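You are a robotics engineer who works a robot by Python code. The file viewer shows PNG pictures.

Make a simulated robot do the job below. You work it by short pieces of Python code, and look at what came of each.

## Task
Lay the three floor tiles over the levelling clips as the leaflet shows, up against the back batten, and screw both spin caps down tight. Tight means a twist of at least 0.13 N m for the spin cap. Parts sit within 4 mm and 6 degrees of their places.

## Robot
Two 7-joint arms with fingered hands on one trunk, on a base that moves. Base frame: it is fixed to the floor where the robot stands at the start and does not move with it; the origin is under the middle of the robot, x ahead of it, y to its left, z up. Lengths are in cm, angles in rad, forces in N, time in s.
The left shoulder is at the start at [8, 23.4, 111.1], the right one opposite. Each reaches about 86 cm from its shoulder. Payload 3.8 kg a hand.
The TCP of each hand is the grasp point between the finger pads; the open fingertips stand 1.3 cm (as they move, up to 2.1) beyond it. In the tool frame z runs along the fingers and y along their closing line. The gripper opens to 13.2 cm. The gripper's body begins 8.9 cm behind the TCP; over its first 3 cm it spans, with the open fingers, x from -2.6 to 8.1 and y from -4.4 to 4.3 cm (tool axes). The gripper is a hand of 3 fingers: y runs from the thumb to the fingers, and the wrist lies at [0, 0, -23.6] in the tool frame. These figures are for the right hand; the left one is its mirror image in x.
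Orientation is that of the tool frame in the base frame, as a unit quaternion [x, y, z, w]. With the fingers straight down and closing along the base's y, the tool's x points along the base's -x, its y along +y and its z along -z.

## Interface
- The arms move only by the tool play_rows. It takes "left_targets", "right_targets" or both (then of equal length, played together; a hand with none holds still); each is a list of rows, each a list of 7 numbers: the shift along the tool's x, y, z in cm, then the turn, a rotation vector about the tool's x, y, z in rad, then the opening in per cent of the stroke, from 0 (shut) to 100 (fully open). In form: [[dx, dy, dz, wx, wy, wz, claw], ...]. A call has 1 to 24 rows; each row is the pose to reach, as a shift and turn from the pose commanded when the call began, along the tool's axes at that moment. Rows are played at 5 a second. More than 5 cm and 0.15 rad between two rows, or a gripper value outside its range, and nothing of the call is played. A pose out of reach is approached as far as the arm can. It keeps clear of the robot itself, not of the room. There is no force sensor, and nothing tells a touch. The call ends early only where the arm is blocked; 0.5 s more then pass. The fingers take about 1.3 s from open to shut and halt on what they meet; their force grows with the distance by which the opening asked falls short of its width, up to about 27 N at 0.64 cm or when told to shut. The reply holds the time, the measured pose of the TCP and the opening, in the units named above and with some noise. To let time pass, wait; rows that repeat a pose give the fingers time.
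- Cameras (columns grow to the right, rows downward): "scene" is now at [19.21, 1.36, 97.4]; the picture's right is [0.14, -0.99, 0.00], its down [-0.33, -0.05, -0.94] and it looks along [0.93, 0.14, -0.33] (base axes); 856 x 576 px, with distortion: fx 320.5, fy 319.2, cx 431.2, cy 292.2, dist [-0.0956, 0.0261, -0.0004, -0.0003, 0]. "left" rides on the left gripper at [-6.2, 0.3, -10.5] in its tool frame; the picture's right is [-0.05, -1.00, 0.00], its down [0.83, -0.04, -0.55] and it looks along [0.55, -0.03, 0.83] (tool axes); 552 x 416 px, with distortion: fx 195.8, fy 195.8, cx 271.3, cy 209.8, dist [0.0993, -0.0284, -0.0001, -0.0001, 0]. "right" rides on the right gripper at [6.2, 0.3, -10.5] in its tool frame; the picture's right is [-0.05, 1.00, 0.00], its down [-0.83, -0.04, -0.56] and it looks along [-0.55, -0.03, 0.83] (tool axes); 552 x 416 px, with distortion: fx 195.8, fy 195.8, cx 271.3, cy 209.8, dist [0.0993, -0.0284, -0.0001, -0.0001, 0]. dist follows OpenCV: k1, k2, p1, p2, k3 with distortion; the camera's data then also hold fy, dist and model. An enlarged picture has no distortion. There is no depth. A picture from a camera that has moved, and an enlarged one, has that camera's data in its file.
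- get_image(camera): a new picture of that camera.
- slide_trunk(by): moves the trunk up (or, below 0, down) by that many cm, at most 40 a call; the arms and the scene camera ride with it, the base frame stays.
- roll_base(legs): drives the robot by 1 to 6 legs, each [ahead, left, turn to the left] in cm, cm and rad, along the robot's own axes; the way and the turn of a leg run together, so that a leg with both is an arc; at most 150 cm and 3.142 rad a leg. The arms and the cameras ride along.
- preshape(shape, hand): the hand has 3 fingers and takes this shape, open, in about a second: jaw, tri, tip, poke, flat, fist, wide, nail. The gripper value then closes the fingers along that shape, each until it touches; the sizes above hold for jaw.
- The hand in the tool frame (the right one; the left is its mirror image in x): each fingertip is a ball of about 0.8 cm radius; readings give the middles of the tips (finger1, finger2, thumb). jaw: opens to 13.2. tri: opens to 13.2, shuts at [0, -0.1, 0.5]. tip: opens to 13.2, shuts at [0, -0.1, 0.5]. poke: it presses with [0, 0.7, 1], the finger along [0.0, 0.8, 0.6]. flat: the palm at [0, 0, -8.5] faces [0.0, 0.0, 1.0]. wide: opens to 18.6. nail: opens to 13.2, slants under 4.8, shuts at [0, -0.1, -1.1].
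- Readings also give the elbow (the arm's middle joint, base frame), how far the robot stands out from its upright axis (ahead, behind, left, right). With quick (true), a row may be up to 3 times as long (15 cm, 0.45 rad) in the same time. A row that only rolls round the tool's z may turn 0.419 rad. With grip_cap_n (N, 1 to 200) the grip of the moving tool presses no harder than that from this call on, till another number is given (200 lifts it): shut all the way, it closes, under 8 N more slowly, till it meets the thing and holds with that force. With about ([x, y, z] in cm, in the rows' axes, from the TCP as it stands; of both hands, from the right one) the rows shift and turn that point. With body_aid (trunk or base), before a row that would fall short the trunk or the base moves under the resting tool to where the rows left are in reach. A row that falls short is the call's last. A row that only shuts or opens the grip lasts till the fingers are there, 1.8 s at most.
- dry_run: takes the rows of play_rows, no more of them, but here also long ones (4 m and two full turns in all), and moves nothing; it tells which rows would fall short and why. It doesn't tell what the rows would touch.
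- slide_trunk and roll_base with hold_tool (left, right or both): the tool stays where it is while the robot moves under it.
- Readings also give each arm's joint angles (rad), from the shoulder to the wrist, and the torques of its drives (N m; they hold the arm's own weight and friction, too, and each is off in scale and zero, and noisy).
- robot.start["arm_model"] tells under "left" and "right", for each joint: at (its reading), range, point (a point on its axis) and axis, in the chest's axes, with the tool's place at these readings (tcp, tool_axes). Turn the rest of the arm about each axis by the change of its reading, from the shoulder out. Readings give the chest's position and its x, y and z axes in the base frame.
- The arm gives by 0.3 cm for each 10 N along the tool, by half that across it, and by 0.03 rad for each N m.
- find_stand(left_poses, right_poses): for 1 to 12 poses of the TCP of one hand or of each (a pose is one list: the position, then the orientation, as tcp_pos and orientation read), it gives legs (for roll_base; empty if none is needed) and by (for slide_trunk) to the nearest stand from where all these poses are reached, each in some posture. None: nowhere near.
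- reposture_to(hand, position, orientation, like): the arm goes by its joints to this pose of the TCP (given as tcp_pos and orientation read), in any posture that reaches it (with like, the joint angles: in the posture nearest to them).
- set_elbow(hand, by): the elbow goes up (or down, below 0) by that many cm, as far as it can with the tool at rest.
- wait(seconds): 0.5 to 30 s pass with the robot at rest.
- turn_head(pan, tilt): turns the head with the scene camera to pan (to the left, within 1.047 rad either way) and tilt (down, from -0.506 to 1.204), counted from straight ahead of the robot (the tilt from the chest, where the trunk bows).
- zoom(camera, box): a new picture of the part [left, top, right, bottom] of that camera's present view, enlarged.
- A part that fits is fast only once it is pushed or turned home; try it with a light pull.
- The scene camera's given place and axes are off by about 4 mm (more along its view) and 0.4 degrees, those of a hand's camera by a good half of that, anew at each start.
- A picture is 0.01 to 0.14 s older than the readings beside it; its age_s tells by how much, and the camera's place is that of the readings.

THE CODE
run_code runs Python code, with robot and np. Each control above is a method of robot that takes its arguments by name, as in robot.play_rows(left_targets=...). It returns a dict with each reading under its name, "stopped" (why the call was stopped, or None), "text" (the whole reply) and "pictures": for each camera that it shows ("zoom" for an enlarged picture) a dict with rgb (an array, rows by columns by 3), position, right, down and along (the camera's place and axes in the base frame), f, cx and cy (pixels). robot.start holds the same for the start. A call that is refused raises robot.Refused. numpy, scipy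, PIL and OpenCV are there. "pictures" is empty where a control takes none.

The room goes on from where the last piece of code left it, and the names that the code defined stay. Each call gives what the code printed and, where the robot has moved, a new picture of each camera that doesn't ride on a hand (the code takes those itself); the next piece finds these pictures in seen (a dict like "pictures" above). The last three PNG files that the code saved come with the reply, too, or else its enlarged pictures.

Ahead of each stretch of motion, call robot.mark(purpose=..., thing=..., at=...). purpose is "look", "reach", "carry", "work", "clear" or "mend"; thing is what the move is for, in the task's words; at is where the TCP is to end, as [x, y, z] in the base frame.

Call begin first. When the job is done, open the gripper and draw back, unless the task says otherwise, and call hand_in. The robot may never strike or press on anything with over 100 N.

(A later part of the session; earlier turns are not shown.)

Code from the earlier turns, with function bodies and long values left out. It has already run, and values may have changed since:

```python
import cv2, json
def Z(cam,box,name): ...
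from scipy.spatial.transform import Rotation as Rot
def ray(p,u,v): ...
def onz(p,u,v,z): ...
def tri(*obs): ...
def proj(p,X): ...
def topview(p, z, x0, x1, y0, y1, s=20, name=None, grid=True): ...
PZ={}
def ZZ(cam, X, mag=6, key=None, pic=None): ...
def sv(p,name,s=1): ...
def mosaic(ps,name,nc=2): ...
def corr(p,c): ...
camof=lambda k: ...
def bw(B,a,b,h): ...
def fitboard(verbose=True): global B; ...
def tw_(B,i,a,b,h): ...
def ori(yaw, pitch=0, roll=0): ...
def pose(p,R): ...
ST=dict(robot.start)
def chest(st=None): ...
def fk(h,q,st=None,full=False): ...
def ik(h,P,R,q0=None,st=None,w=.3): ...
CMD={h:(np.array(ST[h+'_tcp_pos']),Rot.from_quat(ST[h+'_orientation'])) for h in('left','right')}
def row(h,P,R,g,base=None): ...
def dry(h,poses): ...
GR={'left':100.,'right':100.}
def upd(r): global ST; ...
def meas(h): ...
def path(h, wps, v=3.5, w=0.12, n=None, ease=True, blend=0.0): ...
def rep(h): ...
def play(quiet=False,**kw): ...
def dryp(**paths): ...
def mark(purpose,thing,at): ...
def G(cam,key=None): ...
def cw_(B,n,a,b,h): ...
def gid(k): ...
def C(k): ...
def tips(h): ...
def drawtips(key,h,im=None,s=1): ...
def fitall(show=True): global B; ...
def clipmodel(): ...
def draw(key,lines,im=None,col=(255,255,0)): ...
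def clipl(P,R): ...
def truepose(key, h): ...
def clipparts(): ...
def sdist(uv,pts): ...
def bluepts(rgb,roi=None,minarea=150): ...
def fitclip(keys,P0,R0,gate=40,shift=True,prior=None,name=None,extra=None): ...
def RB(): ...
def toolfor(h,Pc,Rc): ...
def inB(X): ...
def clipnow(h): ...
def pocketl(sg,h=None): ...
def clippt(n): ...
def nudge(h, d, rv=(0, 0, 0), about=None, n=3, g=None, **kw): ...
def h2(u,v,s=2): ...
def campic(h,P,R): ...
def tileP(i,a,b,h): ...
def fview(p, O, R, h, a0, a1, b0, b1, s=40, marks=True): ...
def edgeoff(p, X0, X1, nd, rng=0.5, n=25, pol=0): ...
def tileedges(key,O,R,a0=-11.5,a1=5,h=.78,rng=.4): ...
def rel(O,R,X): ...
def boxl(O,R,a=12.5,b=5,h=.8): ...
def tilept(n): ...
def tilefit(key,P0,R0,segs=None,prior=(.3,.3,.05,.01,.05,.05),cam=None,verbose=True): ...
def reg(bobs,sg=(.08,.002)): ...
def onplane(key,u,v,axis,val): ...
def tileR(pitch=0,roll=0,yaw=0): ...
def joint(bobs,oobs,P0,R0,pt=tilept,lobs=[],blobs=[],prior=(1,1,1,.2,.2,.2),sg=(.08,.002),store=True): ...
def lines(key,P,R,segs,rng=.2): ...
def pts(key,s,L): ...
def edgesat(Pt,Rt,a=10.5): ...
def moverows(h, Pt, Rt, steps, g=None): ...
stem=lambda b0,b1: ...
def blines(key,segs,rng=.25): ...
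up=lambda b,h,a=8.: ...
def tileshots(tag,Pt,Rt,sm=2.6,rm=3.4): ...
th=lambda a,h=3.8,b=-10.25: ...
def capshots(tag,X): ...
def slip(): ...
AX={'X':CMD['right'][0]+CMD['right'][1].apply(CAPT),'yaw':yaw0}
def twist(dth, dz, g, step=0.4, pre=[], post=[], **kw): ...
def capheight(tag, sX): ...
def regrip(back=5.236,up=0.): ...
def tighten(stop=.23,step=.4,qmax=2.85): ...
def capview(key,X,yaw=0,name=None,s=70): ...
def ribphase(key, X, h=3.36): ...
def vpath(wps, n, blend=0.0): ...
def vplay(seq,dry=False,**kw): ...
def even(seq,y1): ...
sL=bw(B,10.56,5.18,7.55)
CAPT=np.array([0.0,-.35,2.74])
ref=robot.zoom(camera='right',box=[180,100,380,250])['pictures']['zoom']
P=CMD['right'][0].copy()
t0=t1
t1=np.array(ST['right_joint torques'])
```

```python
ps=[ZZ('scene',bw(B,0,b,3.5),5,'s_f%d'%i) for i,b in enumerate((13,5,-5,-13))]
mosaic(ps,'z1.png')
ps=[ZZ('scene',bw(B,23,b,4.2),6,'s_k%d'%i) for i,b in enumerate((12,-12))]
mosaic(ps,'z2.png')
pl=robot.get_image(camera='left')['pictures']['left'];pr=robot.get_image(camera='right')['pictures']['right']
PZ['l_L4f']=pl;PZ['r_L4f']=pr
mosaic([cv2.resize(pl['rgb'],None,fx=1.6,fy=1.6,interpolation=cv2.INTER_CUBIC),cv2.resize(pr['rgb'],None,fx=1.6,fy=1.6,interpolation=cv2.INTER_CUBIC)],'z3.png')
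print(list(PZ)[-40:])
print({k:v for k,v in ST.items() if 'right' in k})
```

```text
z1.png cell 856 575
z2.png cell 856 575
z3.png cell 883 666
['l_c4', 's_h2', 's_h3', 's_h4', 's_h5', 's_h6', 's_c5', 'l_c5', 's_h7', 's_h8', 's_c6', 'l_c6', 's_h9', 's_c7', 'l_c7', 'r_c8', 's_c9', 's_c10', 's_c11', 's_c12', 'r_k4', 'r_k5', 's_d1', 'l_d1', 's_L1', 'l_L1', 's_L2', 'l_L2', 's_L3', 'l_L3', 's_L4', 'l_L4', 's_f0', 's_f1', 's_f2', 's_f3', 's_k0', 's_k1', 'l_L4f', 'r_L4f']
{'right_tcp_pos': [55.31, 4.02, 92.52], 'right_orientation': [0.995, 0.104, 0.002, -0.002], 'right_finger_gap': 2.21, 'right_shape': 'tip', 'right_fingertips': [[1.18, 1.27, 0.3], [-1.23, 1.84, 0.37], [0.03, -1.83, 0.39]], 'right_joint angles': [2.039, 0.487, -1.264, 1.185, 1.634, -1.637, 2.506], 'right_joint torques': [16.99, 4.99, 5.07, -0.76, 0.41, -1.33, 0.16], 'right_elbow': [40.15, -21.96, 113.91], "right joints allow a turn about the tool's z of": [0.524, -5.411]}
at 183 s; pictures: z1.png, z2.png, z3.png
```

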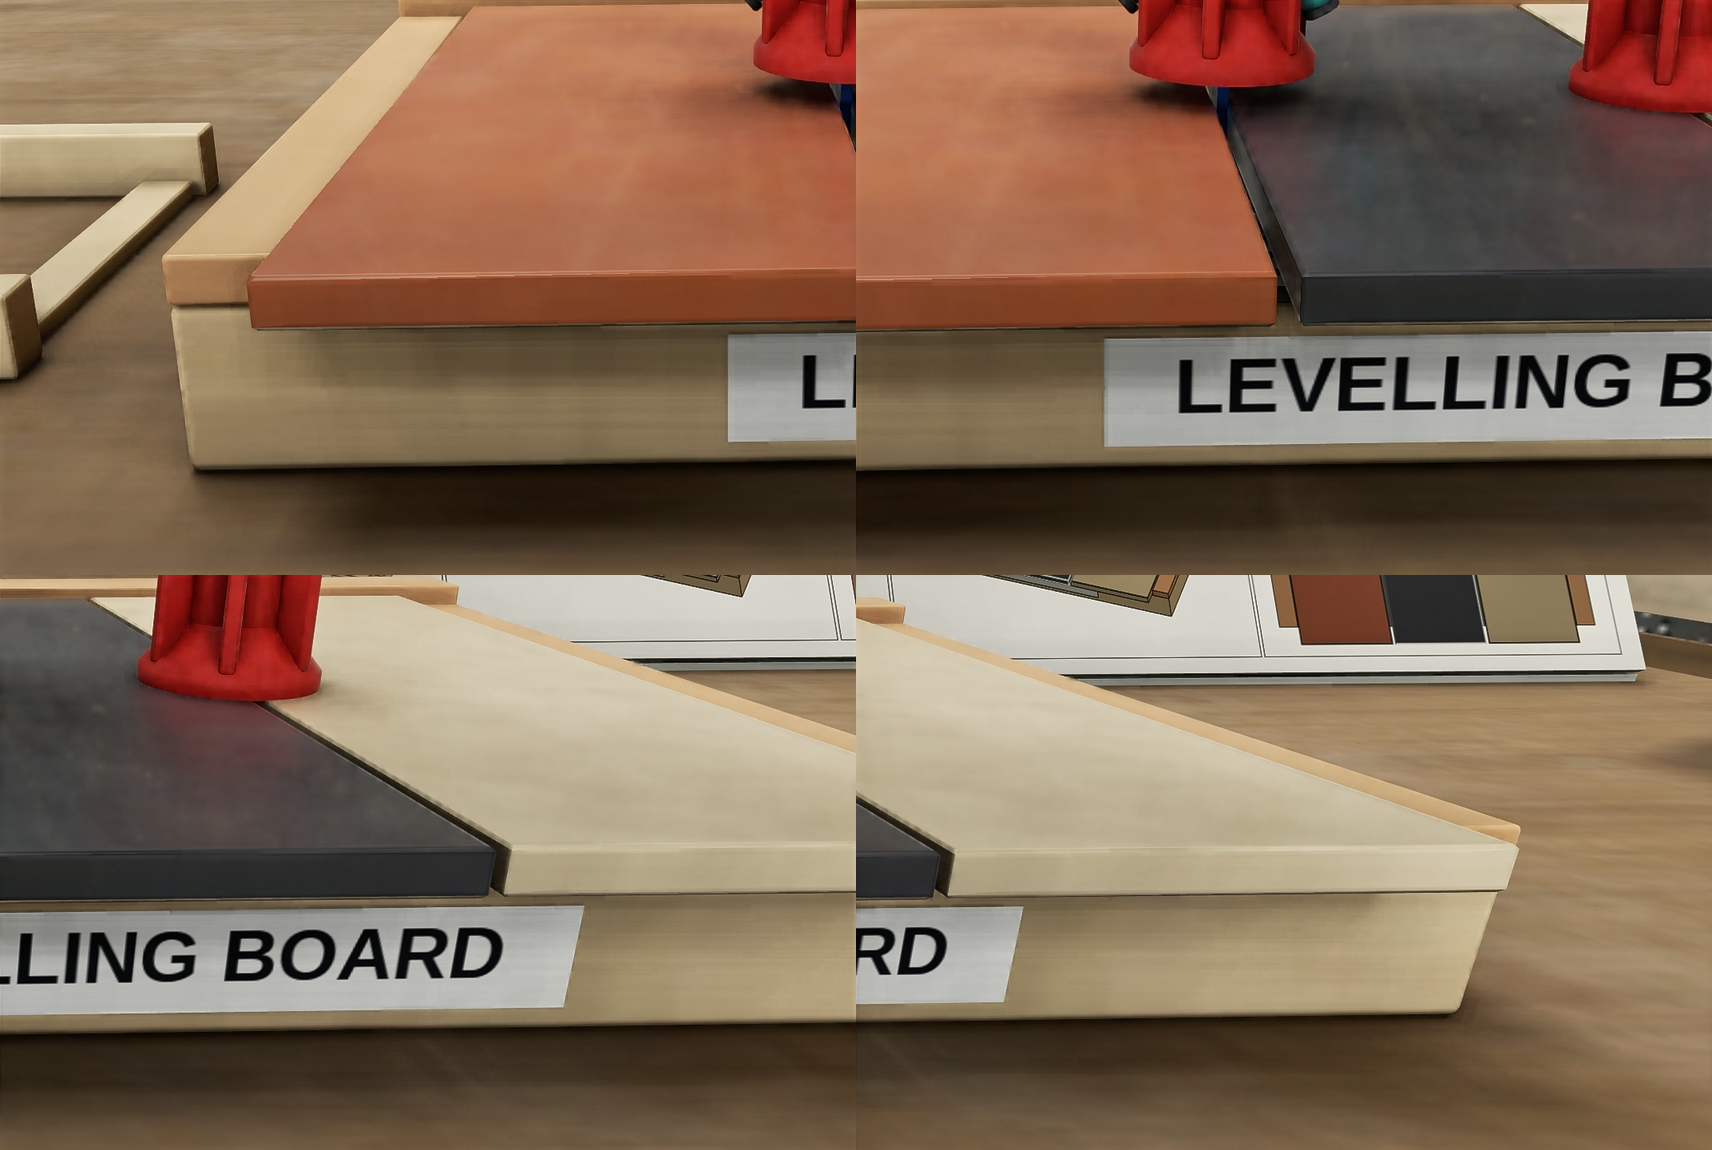

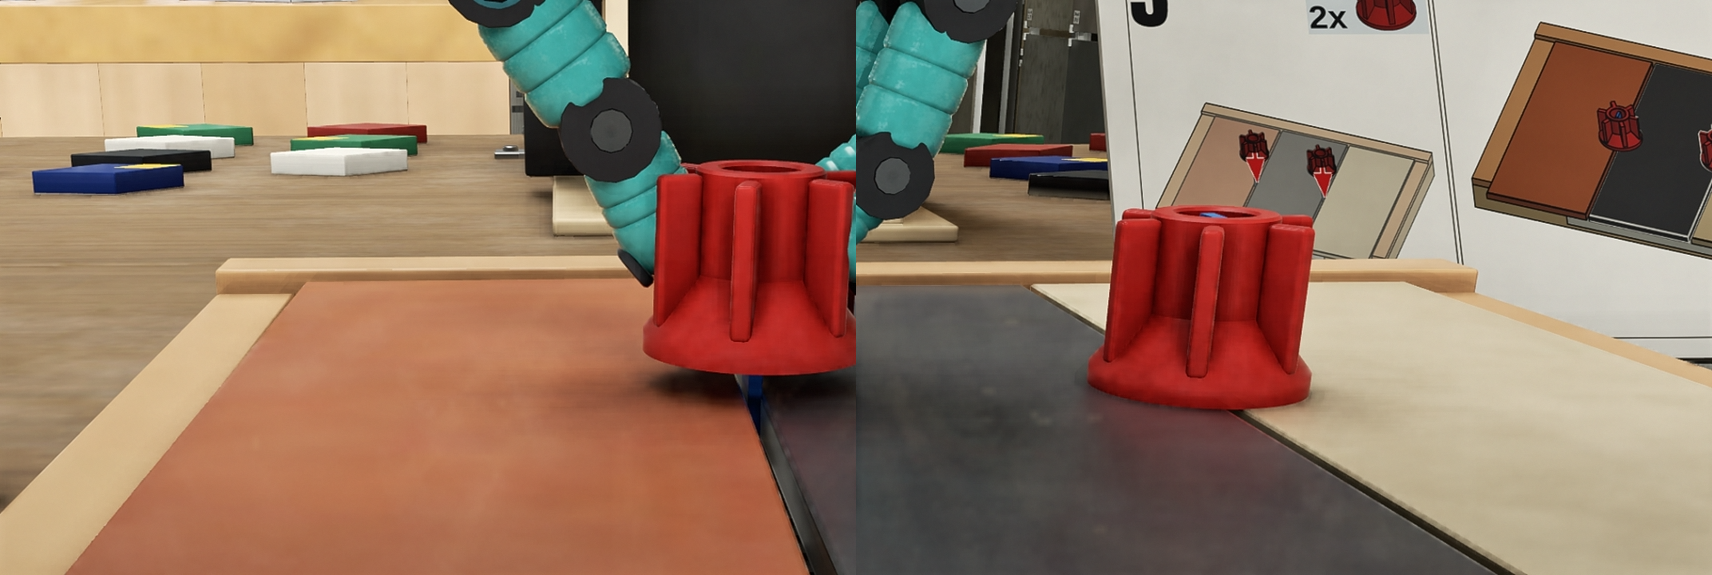

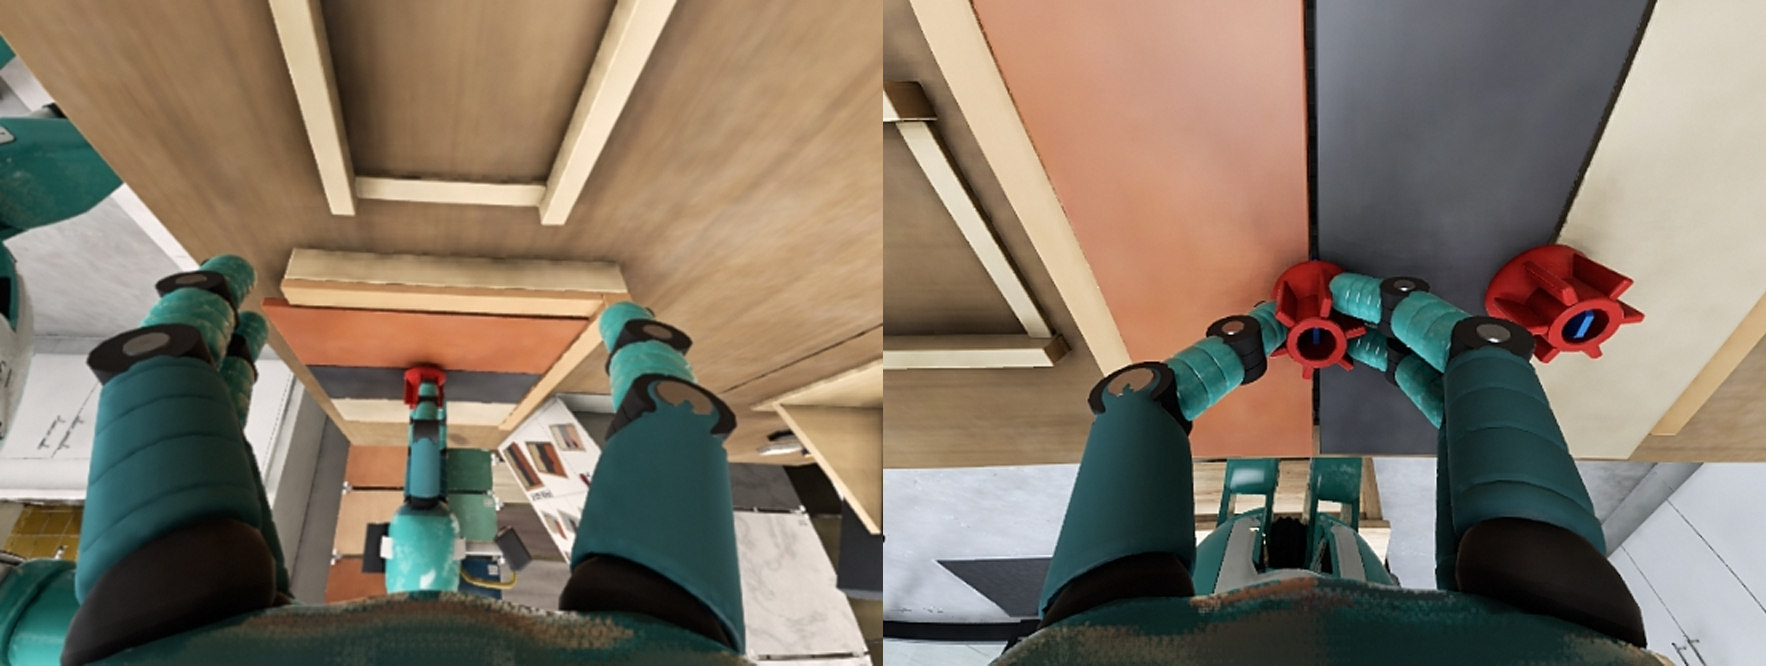

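```python
Rb=RB();ea=Rb.apply([1,0,0]);eb=Rb.apply([0,1,0]);ez=np.array([0,0,1.])
af=B['D']-B['tl']
def fronts(pref='s_f'):
    c=[C(pref+str(i)) for i in range(4)]
    print('board left edge',edgeoff(c[0],bw(B,0,B['wo'],.4),bw(B,0,B['wo'],2.6),eb,.6))
    print('board right edge',edgeoff(c[3],bw(B,0,-B['wo'],.4),bw(B,0,-B['wo'],2.6),eb,.6))
    print('board bottom L',edgeoff(c[0],bw(B,0,16.5,0),bw(B,0,8,0),ez,.4),'R',edgeoff(c[3],bw(B,0,-8,0),bw(B,0,-16.5,0),ez,.4))
    for nm,k,b in(('red L',0,15.3),('red R',1,5.3),('blk L',1,5.0),('blk R',2,-5.0),('bei L',2,-5.3),('bei R',3,-15.3)):
        im=fview(c[k],bw(B,af,b,3.75),Rot.from_matrix(np.stack([ez,eb,-ea],1)),0,-1,1,-1,1,150,False)
        for x in range(0,301,30): cv2.line(im,(x,0),(x,12 if x!=150 else 300),(255,255,0),1)
        cv2.line(im,(0,150),(20,150),(255,255,0),1)
        cv2.putText(im,nm+' %.1f'%b,(5,290),0,.6,(255,255,255),1);out.append(im)
out=[];fronts();mosaic(out,'z1.png',3)
print(af)
im=fview(C('l_L4f'),bw(B,0,0,0),Rb,4.15,-4,26,-18,18,30);sv(im,'z2.png')
im=fview(C('r_L4f'),bw(B,0,0,0),Rb,4.15,-4,26,-18,18,30);sv(im,'z3.png')
print(list(PZ))
```

```text
board left edge (array([-0.03 , -0.022]), 0.004)
board right edge (array([0.074, 0.069]), 0.002)
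board bottom L (array([0.028, 0.035]), 0.007) R (array([0.042, 0.039]), 0.001)
z1.png cell 300 300
-2.148002054534185
['sFL', 'sFR', 'sP', 'rFL', 'rFR', 'rPL', 'rPR', 'rBR', 'rC', 'lFL', 'lPL', 'rK1', 'rK2', 'rC2', 'sC2', 'sT1', 'sT1b', 'sT2', 'sT2b', 'lT1', 'lT2', 'lT3', 'rT1', 'sC1', 'szb', 'l_h', 'r_h', 'l_hc', 'r_hc', 's_hL', 's_hR', 'l_g', 'r_g', 's_gR', 'l_g2', 'r_g2', 's_gR2', 'l_u', 'r_u', 's_uR', 's_uL', 'r_p1', 's_p1', 'l_p1', 'r_p2', 's_p2', 'r_p3', 's_p3', 's_p4', 'l_w', 's_w', 'l_q1', 's_q1', 'r_q1', 'l_q2', 's_q2', 'r_q2', 's_q3', 'r_q3', 'l_t3', 's_cl', 'l_t3z', 'l_t3b', 's_t3b', 'r_t3b', 'l_t3c', 's_t3c', 'r_t3c', 's_t3d', 'l_t3e', 'r_t3f', 'l_t3f', 's_st', 'r_st', 's_b1', 'r_b1', 'l_b1', 's_b1z', 's_b2', 'r_b2', 'l_b2', 'l_b2L', 'l_b2R', 's_b3', 'r_b3', 'l_b3', 's_b3z', 's_b4', 'r_b5', 's_b5', 'l_b5', 'l_b6', 'r_b6', 's_b6', 'l_t1', 's_b7', 'l_r0', 's_r0', 'r_r0', 's_r1', 'r_r1', 'l_r1', 'l_r1s', 's_r2', 'r_r2', 'l_r2', 's_r3', 'r_r3', 'l_r3', 'r_r4', 'l_r4', 'l_t2', 's_e0', 'r_e0', 'l_e1', 's_e1', 'r_e1', 's_e2', 'r_e2', 'l_e2', 'l_e2s', 's_e3', 'r_e3', 'l_e3', 'l_e3s', 's_e3z', 's_e4', 'r_e4', 'l_e4', 'r_e5', 'l_e5', 'r_k0', 'r_k1', 'l_v0', 'r_k2', 'r_k3', 'l_k3', 's_v1', 'l_v1', 's_c1', 'l_c1', 'r_c1', 's_c2', 'l_c2', 's_c3', 'l_c3', 's_h0', 's_h1', 's_c4', 'l_c4', 's_h2', 's_h3', 's_h4', 's_h5', 's_h6', 's_c5', 'l_c5', 's_h7', 's_h8', 's_c6', 'l_c6', 's_h9', 's_c7', 'l_c7', 'r_c8', 's_c9', 's_c10', 's_c11', 's_c12', 'r_k4', 'r_k5', 's_d1', 'l_d1', 's_L1', 'l_L1', 's_L2', 'l_L2', 's_L3', 'l_L3', 's_L4', 'l_L4', 's_f0', 's_f1', 's_f2', 's_f3', 's_k0', 's_k1', 'l_L4f', 'r_L4f']
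at 183 s; pictures: z1.png, z2.png, z3.png
```

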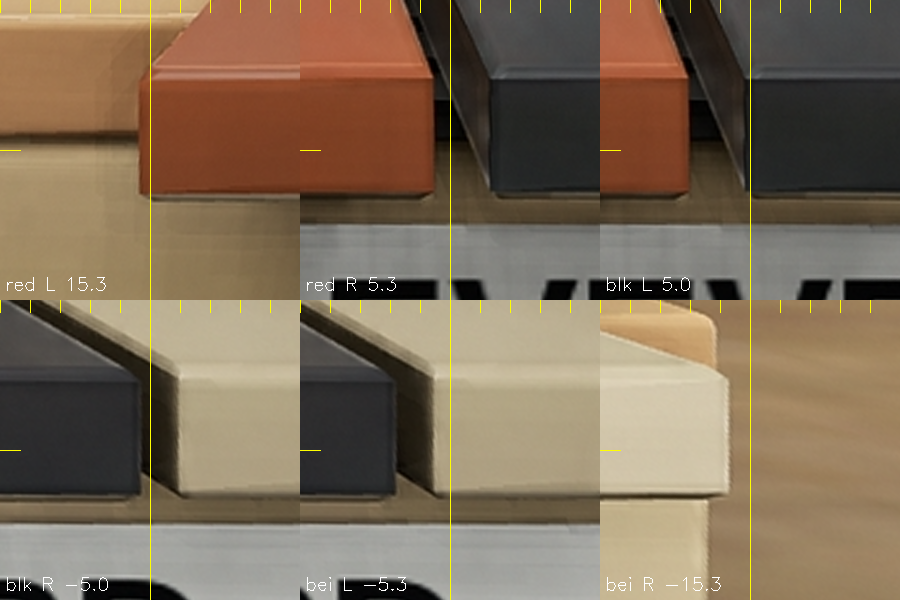

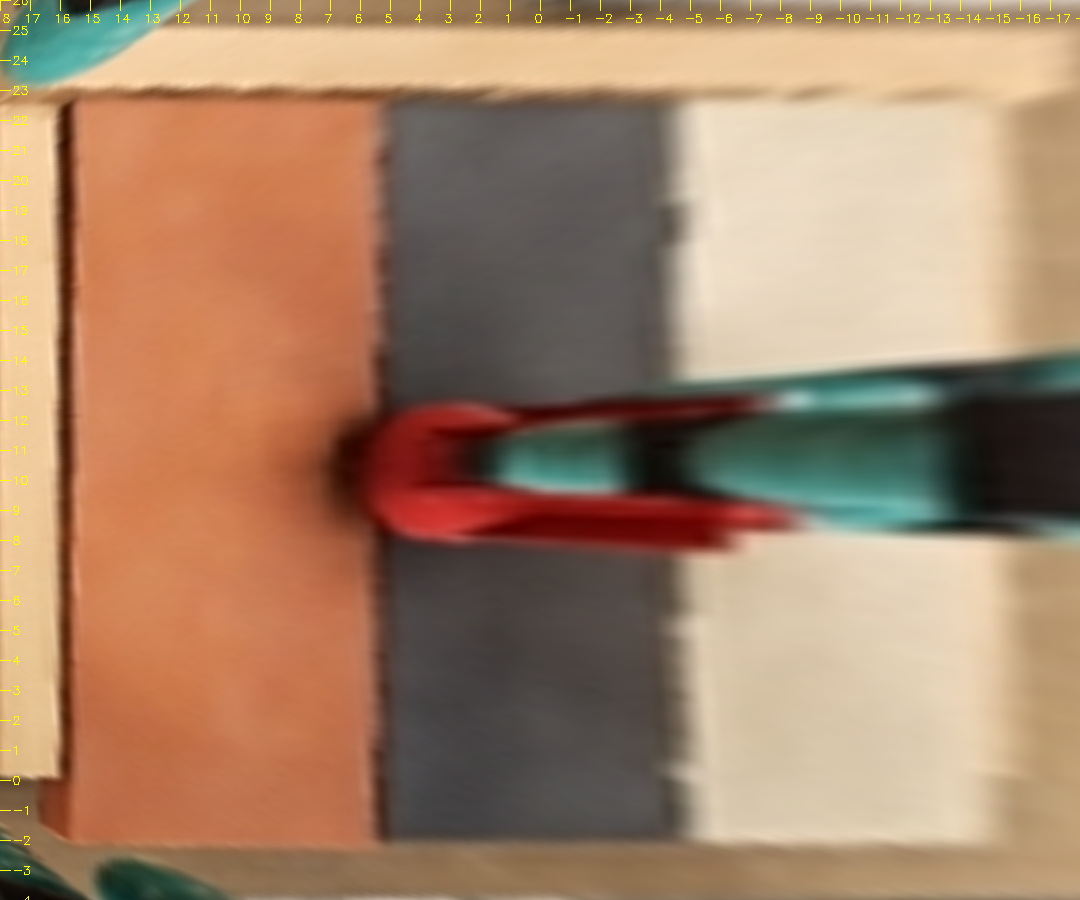

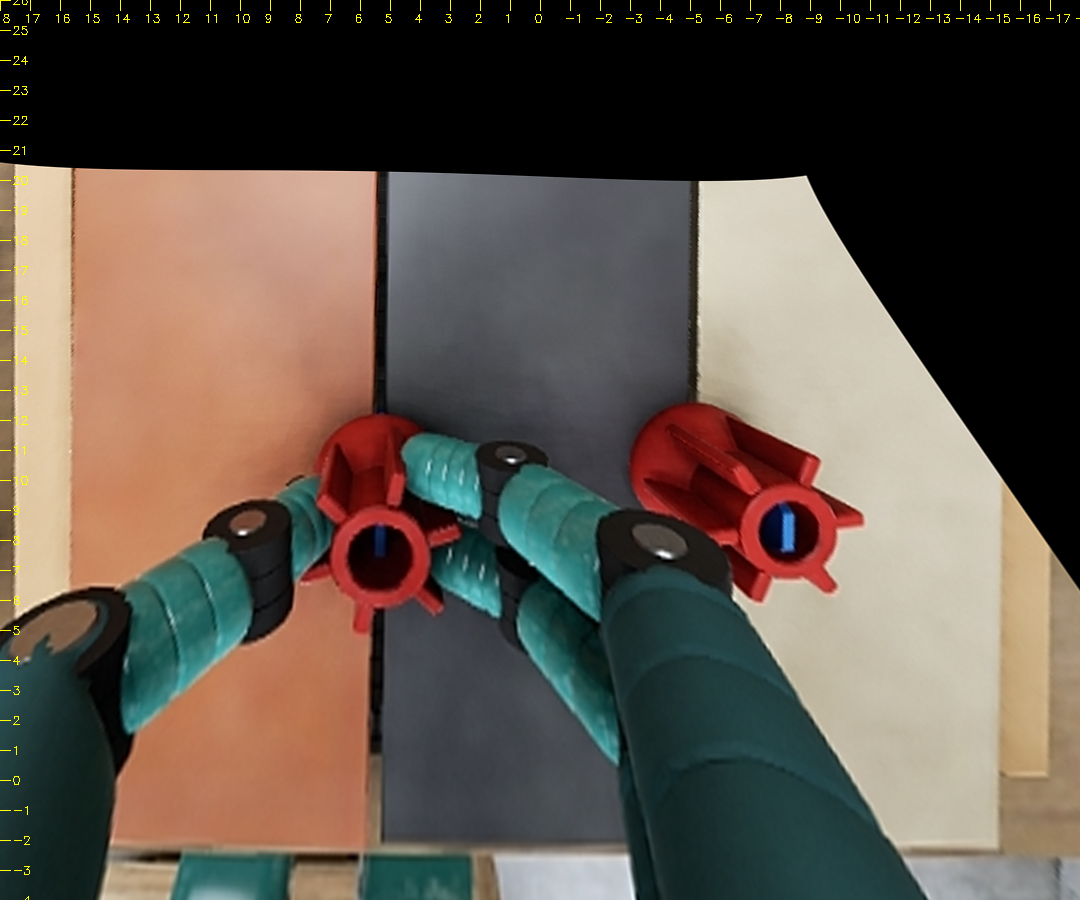

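```python
for k in ['l_v0','l_k3','l_v1','l_L4f','l_e5']:
    print(k,PZ[k]['rgb'].shape,np.round(PZ[k]['position'],2),round(PZ[k]['f'],1))
a=ZZ('left',bw(B,22,9,4),5,'l_x1');b=ZZ('left',bw(B,-2,7,4),5,'l_x2');c=ZZ('right',bw(B,-2,5,4),5,'r_x3');d=ZZ('right',bw(B,-2,-6,4),5,'r_x4')
mosaic([cv2.resize(p['rgb'],None,fx=1.5,fy=1.5,interpolation=cv2.INTER_CUBIC) for p in(a,b,c,d)],'z1.png')
for k,segs in (('l_x2',[(14,10),(9,6),(4.5,1)]),('r_x3',[(9,6),(4.5,1)]),('r_x4',[(-1,-4.5),(-5.7,-8)])):
    for b0,b1 in segs: print(k,b0,b1,edgeoff(C(k),bw(B,af,b0,4.15),bw(B,af,b1,4.15),ea,.4))
for k,segs in (('l_x1',[(14,10),(9,6),(4.5,1)]),):
    for b0,b1 in segs: print(k,b0,b1,edgeoff(C(k),bw(B,B['D'],b0,4.15),bw(B,B['D'],b1,4.15),ea,.4))
```

```text
l_v0 (417, 552, 3) [ 49.41  33.8  103.07] 600.3
l_k3 (417, 552, 3) [ 49.41  33.81 103.08] 1200.0
l_v1 (417, 552, 3) [ 49.41  33.81 103.08] 1181.6
l_L4f (416, 552, 3) [ 49.46  33.78 103.09] 195.8
l_e5 (417, 552, 3) [47.19 -5.37 99.79] 280.9
z1.png cell 828 626
l_x2 14 10 (array([ 0.009, -0.049]), 0.004)
l_x2 9 6 (array([-0.063, -0.115]), 0.006)
l_x2 4.5 1 (array([0.109, 0.099]), 0.009)
r_x3 9 6 (array([-0.341, -0.362]), 0.003)
r_x3 4.5 1 (array([-0.375, -0.355]), 0.005)
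r_x4 -1 -4.5 (array([-0.38 , -0.332]), 0.012)
r_x4 -5.7 -8 (array([0.188, 0.154]), 0.108)
l_x1 14 10 (array([-0.183, -0.204]), 0.004)
l_x1 9 6 (array([-0.21 , -0.229]), 0.002)
l_x1 4.5 1 (array([0.179, 0.184]), 0.006)
at 183 s; pictures: z1.png
```

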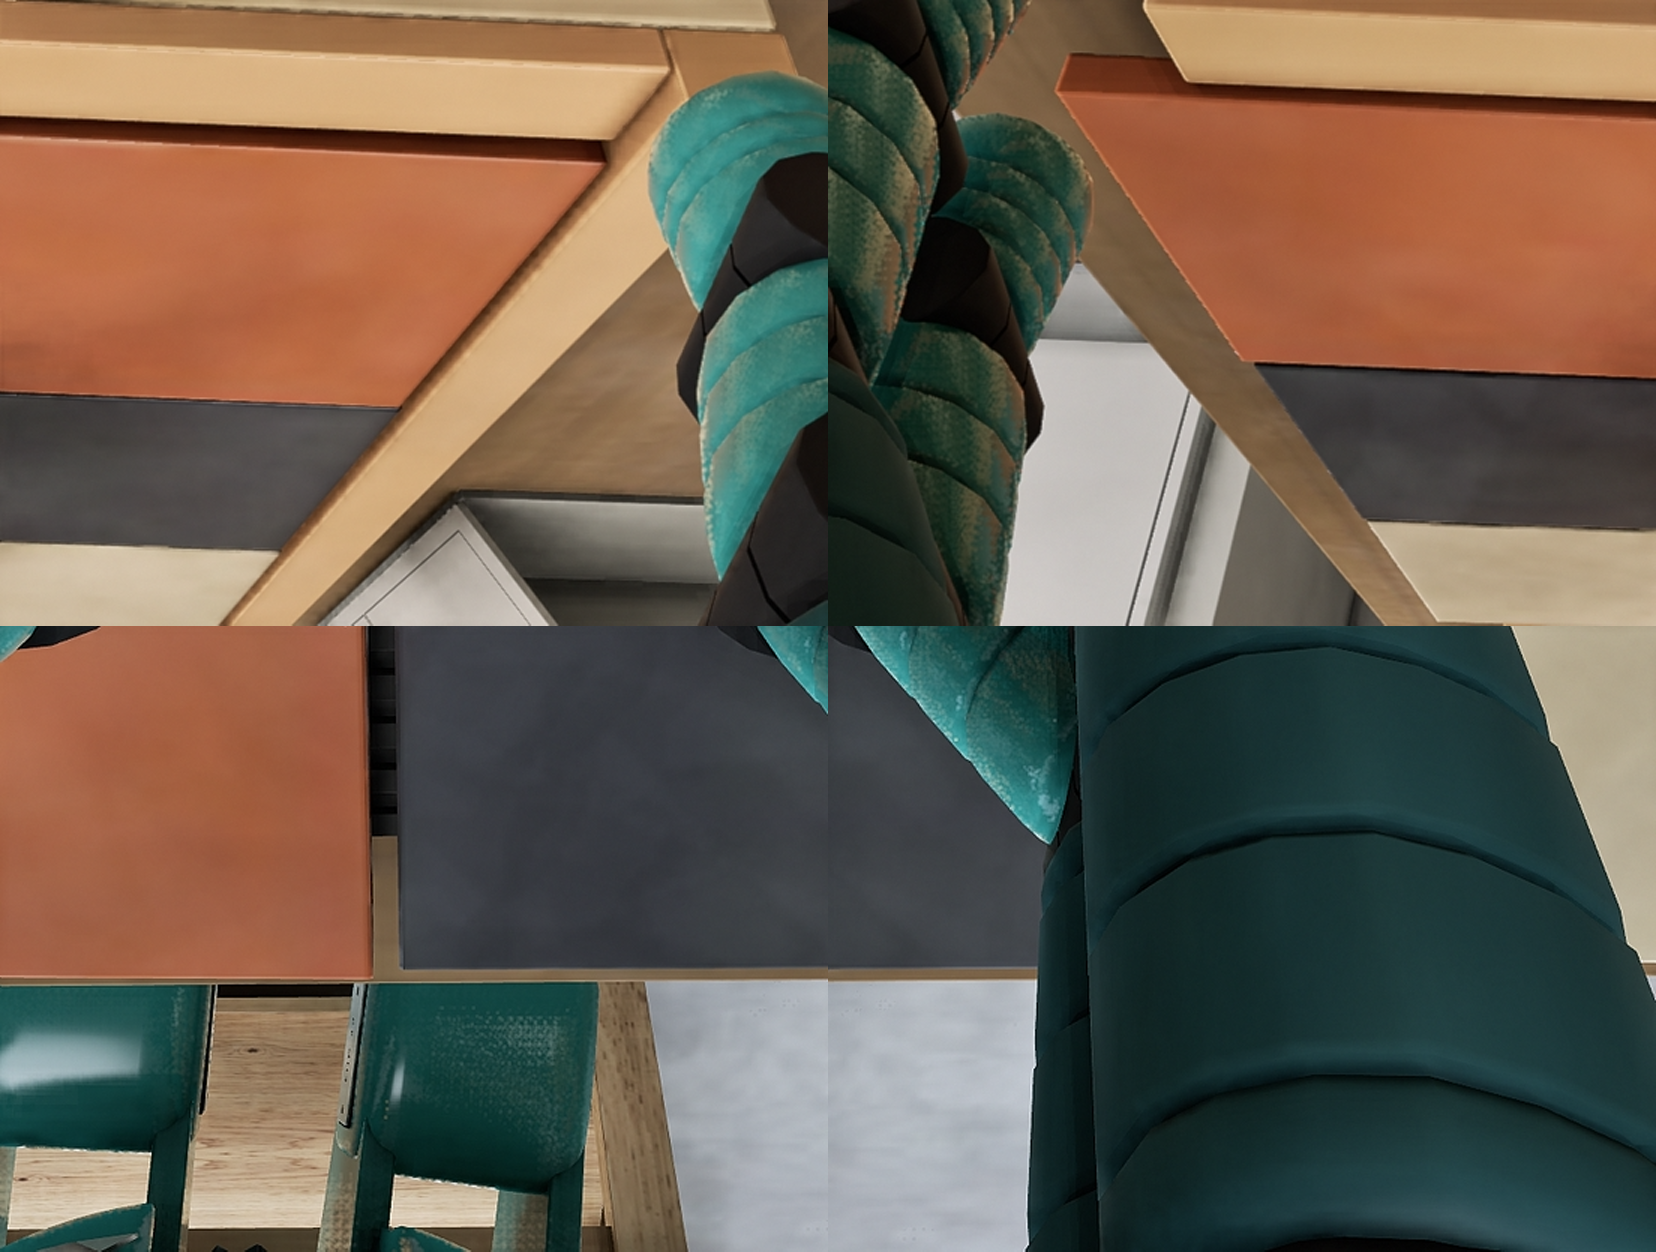

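```python
PZ['r_L4z']=robot.zoom(camera='right',box=[180,100,380,250])['pictures']['zoom']
PZ['r_ref']=ref
def toolof(p):
    # tool frame from the (uncorrected) right camera's pose
    Mc=np.array([[-0.05,1,0],[-.83,-.04,-.56],[-.55,-.03,.83]]);U,_,V=np.linalg.svd(Mc);Mc=U@V
    Mw=np.array([p['right'],p['down'],p['along']]);R=Rot.from_matrix(Mw.T@Mc)
    return np.array(p['position'])-R.apply([6.2,.3,-10.5]),R
ims=[]
for k in ['r_c1','r_c8','r_ref','r_L4z']:
    O,R=toolof(PZ[k]);print(k,O.round(2),R.as_quat().round(3),PZ[k]['f'])
    Rv=R*Rot.from_euler('x',np.pi)
    im=fview(C(k),O,Rv,3.42-2.74,-3,3,-3,3,90)
    cv2.line(im,(270,0),(270,540),(0,255,0),1);cv2.line(im,(0,270),(540,270),(0,255,0),1);cv2.putText(im,k,(5,530),0,.6,(255,255,255),1);ims.append(im)
mosaic(ims,'z1.png')
print(meas('right')[0],meas('right')[1].as_quat())
```

```text
r_c1 [56.45 -6.09 95.98] [ 0.892 -0.453 -0.    -0.   ] 520.1
r_c8 [56.37 -6.43 91.85] [ 0.963  0.27  -0.003  0.   ] 597.3
r_ref [54.86  3.85 95.86] [ 0.912 -0.41  -0.     0.   ] 554.4
r_L4z [55.27  4.04 92.63] [ 0.995  0.102  0.001 -0.001] 554.4
z1.png cell 540 540
[55.31  4.02 92.52] [ 0.99457789  0.10395588  0.00199915 -0.00199915]
at 183 s; pictures: z1.png
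```

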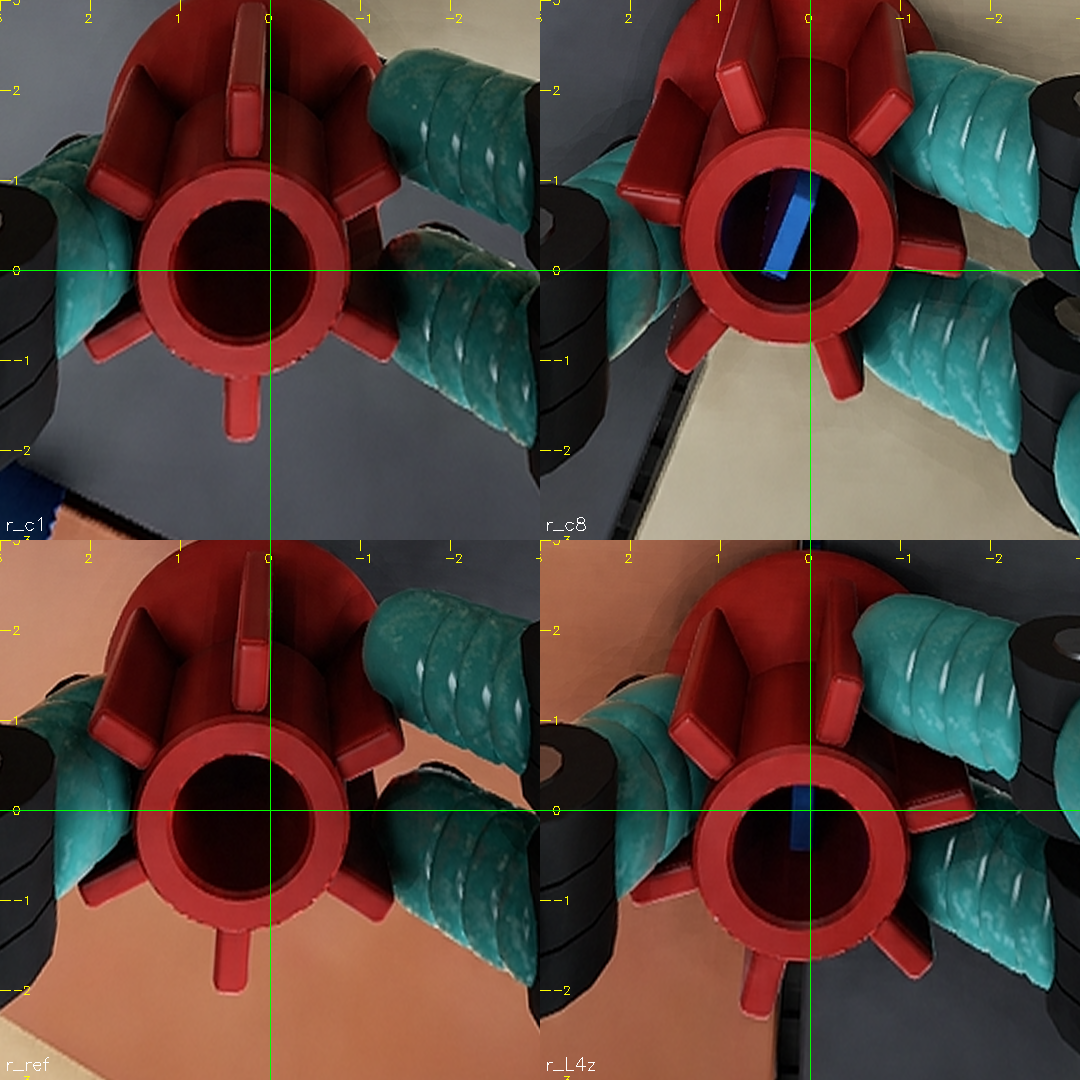

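```python
def regrip2(back,capt1,X1,g=43):
    global CAPT
    P0_,R0_=CMD['right'];n=int(np.ceil(back/.41));c0=np.array(CAPT,float);X0=AX['X'].copy();rows=[]
    seq=[(0,g)]+[(u,g) for u in np.arange(1,n+1)/n]+[(1,g),(1,10)]
    prev=0
    for u,gg in seq:
        R=ori(AX['yaw']+back*u);P=X0+(X1-X0)*u-R.apply(c0+(np.array(capt1)-c0)*u)
        rows.append([float(v) for v in R0_.inv().apply(P-P0_)]+[0.,0.,float(-back*u),float(gg)])
    r=upd(robot.play_rows(right_targets=rows))
    CMD['right']=(P,R);GR['right']=10;AX['yaw']+=back;AX['X']=np.array(X1);CAPT=np.array(capt1,float)
    if r['stopped'] or 'short' in r['text']: print('STOP',r['stopped'],r['text'][:500])
    Pm,Rm=meas('right')
    print('h %.2f'%inB(AX['X'])[2],'err',(Pm-P).round(2),(Rm*R.inv()).as_rotvec().round(3),'gap',ST['right_finger_gap'],'q7',ST['right_joint angles'][6],'dtq',(np.array(ST['right_joint torques'])-t0).round(2),ST['right_fingertips'])
def gripview(k,name='z3.png'):
    PZ[k]=robot.zoom(camera='right',box=[180,100,380,250])['pictures']['zoom']
    O,R=toolof(PZ[k]);im=fview(C(k),O,R*Rot.from_euler('x',np.pi),3.42-2.66,-3,3,-3,3,90)
    cv2.line(im,(270,0),(270,540),(0,255,0),1);cv2.line(im,(0,270),(540,270),(0,255,0),1);sv(im,name)
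regrip2(4.688,[.46,-.08,2.74],AX['X']-.10*eb)
print(capheight('L5',sL))
capshots('L5',sL+[0,0,-1]);gripview('r_L5')
```

```text
h 4.90 err [ 0.04  0.16 -0.1 ] [-0.002  0.001  0.003] gap 2.34 q7 -2.171 dtq [ 0.08  0.77 -0.18 -0.57 -0.37 -0.3  -0.09] [[1.23, 1.99, 0.53], [-1.15, 1.54, 0.43], [0.07, -1.76, 0.14]]
(np.float64(4.925), 4.911)
at 188 s; pictures: scene, z1.png, z2.png, z3.png
```

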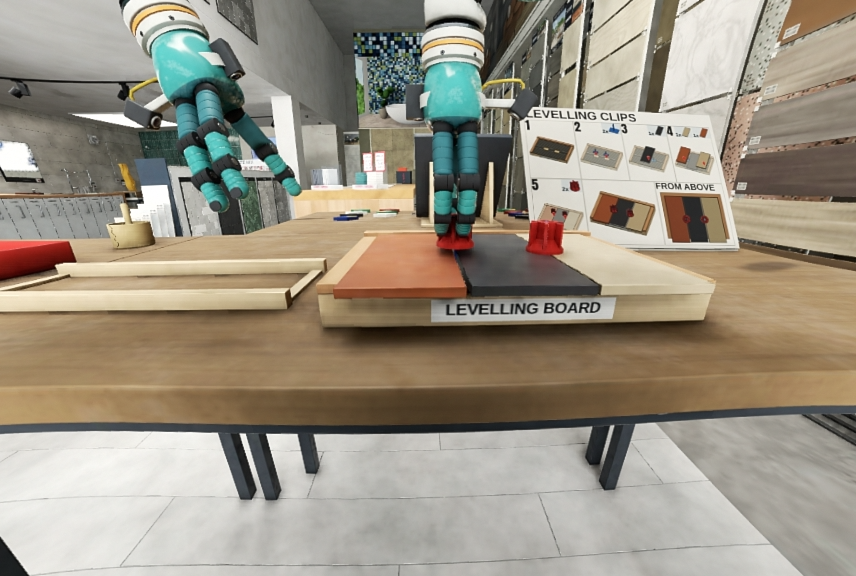

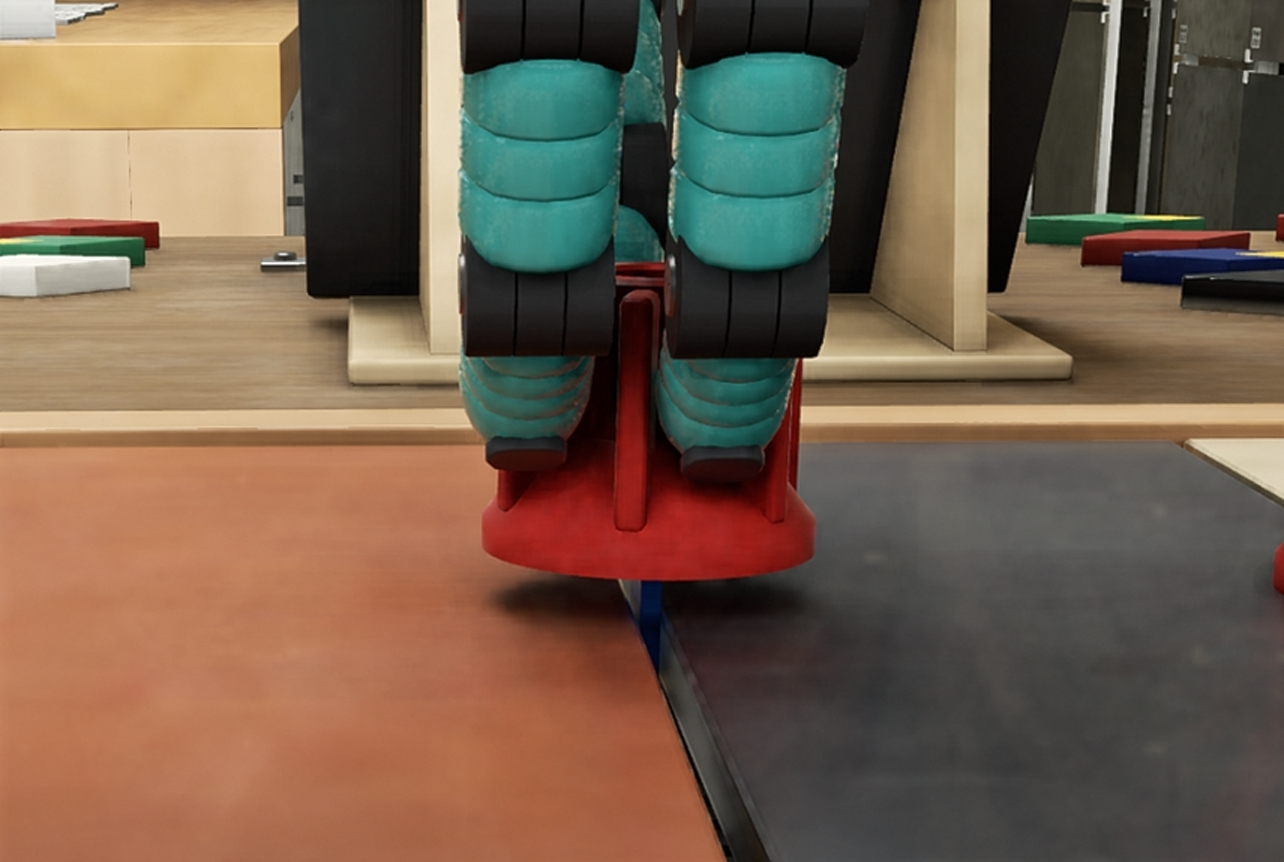

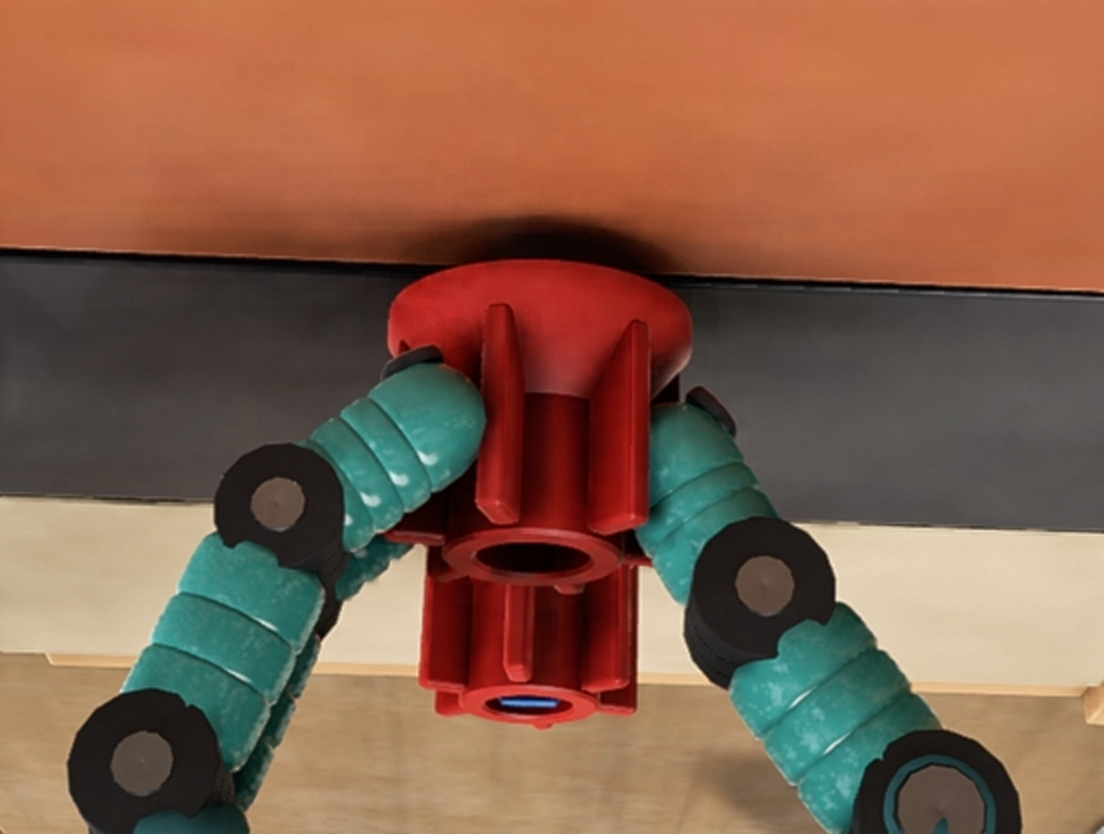

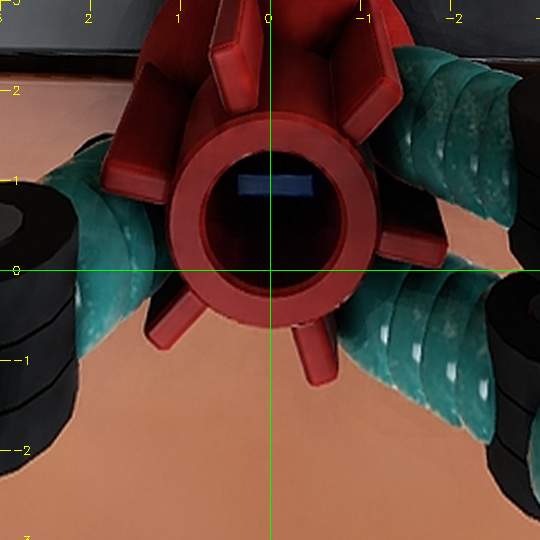

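```python
CAPT=np.array([.54,.02,2.74])
twist(5.0,.25,10)
print(capheight('L6',sL),ST['right_fingertips'])
capshots('L6',sL+[0,0,-1]);gripview('r_L6')
def frontcheck(tag):
    ZZ('left',bw(B,-2,7,4),5,'l_'+tag)
    for b0,b1 in [(14,10),(9,6),(4.5,1),(-1,-4),(-6,-9)]: print(b0,b1,edgeoff(C('l_'+tag),bw(B,af,b0,4.15),bw(B,af,b1,4.15),ea,.35))
frontcheck('x5')
```

```text
Traceback (most recent call last):
  File "code106", line 2, in <module>
    twist(5.0,.25,10)
    ~~~~~^^^^^^^^^^^^
  File "code82", line 10, in twist
    r=upd(robot.play_rows(right_targets=rows,**kw))
          ~~~~~~~~~~~~~~~^^^^^^^^^^^^^^^^^^^^^^^^^
Refused: row 1 steps farther than a row can; nothing moved
at 188 s; pictures: scene
```

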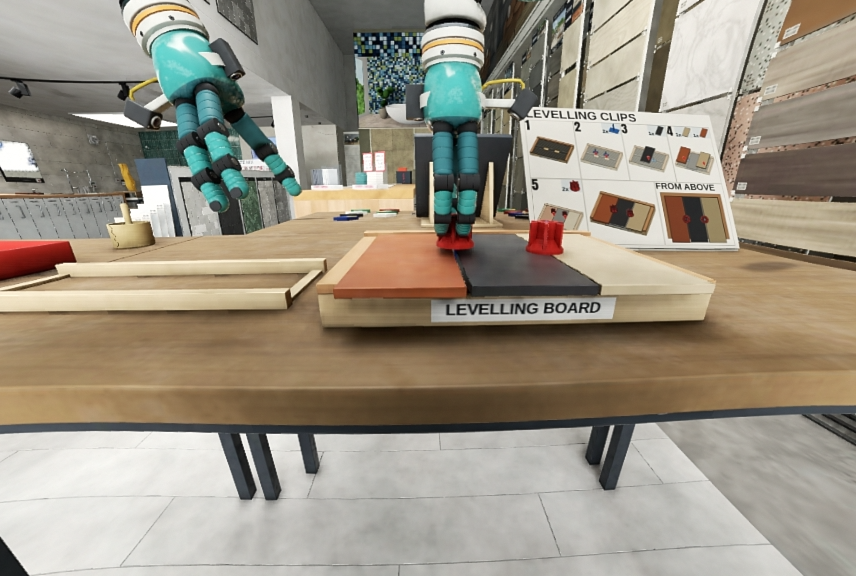

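```python
def twist(dth,dz,g,step=.34,pre=[],post=[],**kw):
    P0_,R0_=CMD['right'];rows=[];s=np.sign(dth);f0=min(.14,abs(dth))
    n=int(np.ceil((abs(dth)-f0)/step));ths=[f0]+[f0+(abs(dth)-f0)*k/n for k in range(1,n+1)]
    seq=[(0,0,x) for x in pre]+[(s*t,dz*t/abs(dth),g) for t in ths]+[(dth,dz,x) for x in post]
    for th_,z,gg in seq:
        R=ori(AX['yaw']-th_);P=AX['X']+[0,0,-z]-R.apply(CAPT)
        rows.append([float(v) for v in R0_.inv().apply(P-P0_)]+[0.,0.,float(th_),float(gg)]);last=(P,R,gg)
    r=upd(robot.play_rows(right_targets=rows,**kw))
    CMD['right']=last[:2];GR['right']=last[2];AX['yaw']-=dth;AX['X']=AX['X']+[0,0,-dz]
    if r['stopped'] or 'short' in r['text']: print('STOP',r['stopped'],r['text'][:500])
    P,R=meas('right')
    print('h %.2f'%inB(AX['X'])[2],'err',(P-last[0]).round(2),(R*last[1].inv()).as_rotvec().round(3),'gap',ST['right_finger_gap'],'q7',ST['right_joint angles'][6],'dtq',(np.array(ST['right_joint torques'])-t0).round(2),'tq7',ST['right_joint torques'][6])
    return r
def regrip(back=5.236,up=0.):
    return twist(-back,-up,43,step=.35,pre=[43],post=[43,10])
def frontcheck(tag):
    ZZ('left',bw(B,-2,7,4),5,'l_'+tag)
    for b0,b1 in [(14,10),(9,6),(4.5,1),(-1,-4),(-6,-9)]: print(b0,b1,edgeoff(C('l_'+tag),bw(B,af,b0,4.15),bw(B,af,b1,4.15),ea,.35))
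twist(5.0,.25,10)
print(capheight('L6',sL),ST['right_fingertips'])
capshots('L6',sL+[0,0,-1]);gripview('r_L6')
frontcheck('x5')
```

```text
h 4.65 err [0.06 0.22 0.01] [ 0.002  0.004 -0.002] gap 1.89 q7 2.843 dtq [ 0.4   0.93  0.03 -1.21 -0.58  0.28  0.05] tq7 0.19
(np.float64(4.709), 4.7) [[1.22, 1.67, 0.53], [-1.21, 1.42, 0.4], [0.02, -1.67, 0.24]]
14 10 (array([ 0.014, -0.027]), 0.005)
9 6 (array([-0.042, -0.067]), 0.004)
4.5 1 (array([0.104, 0.092]), 0.006)
-1 -4 (array([0.093, 0.061]), 0.009)
-6 -9 (array([0.1  , 0.091]), 0.005)
at 192 s; pictures: scene, z1.png, z2.png, z3.png
```

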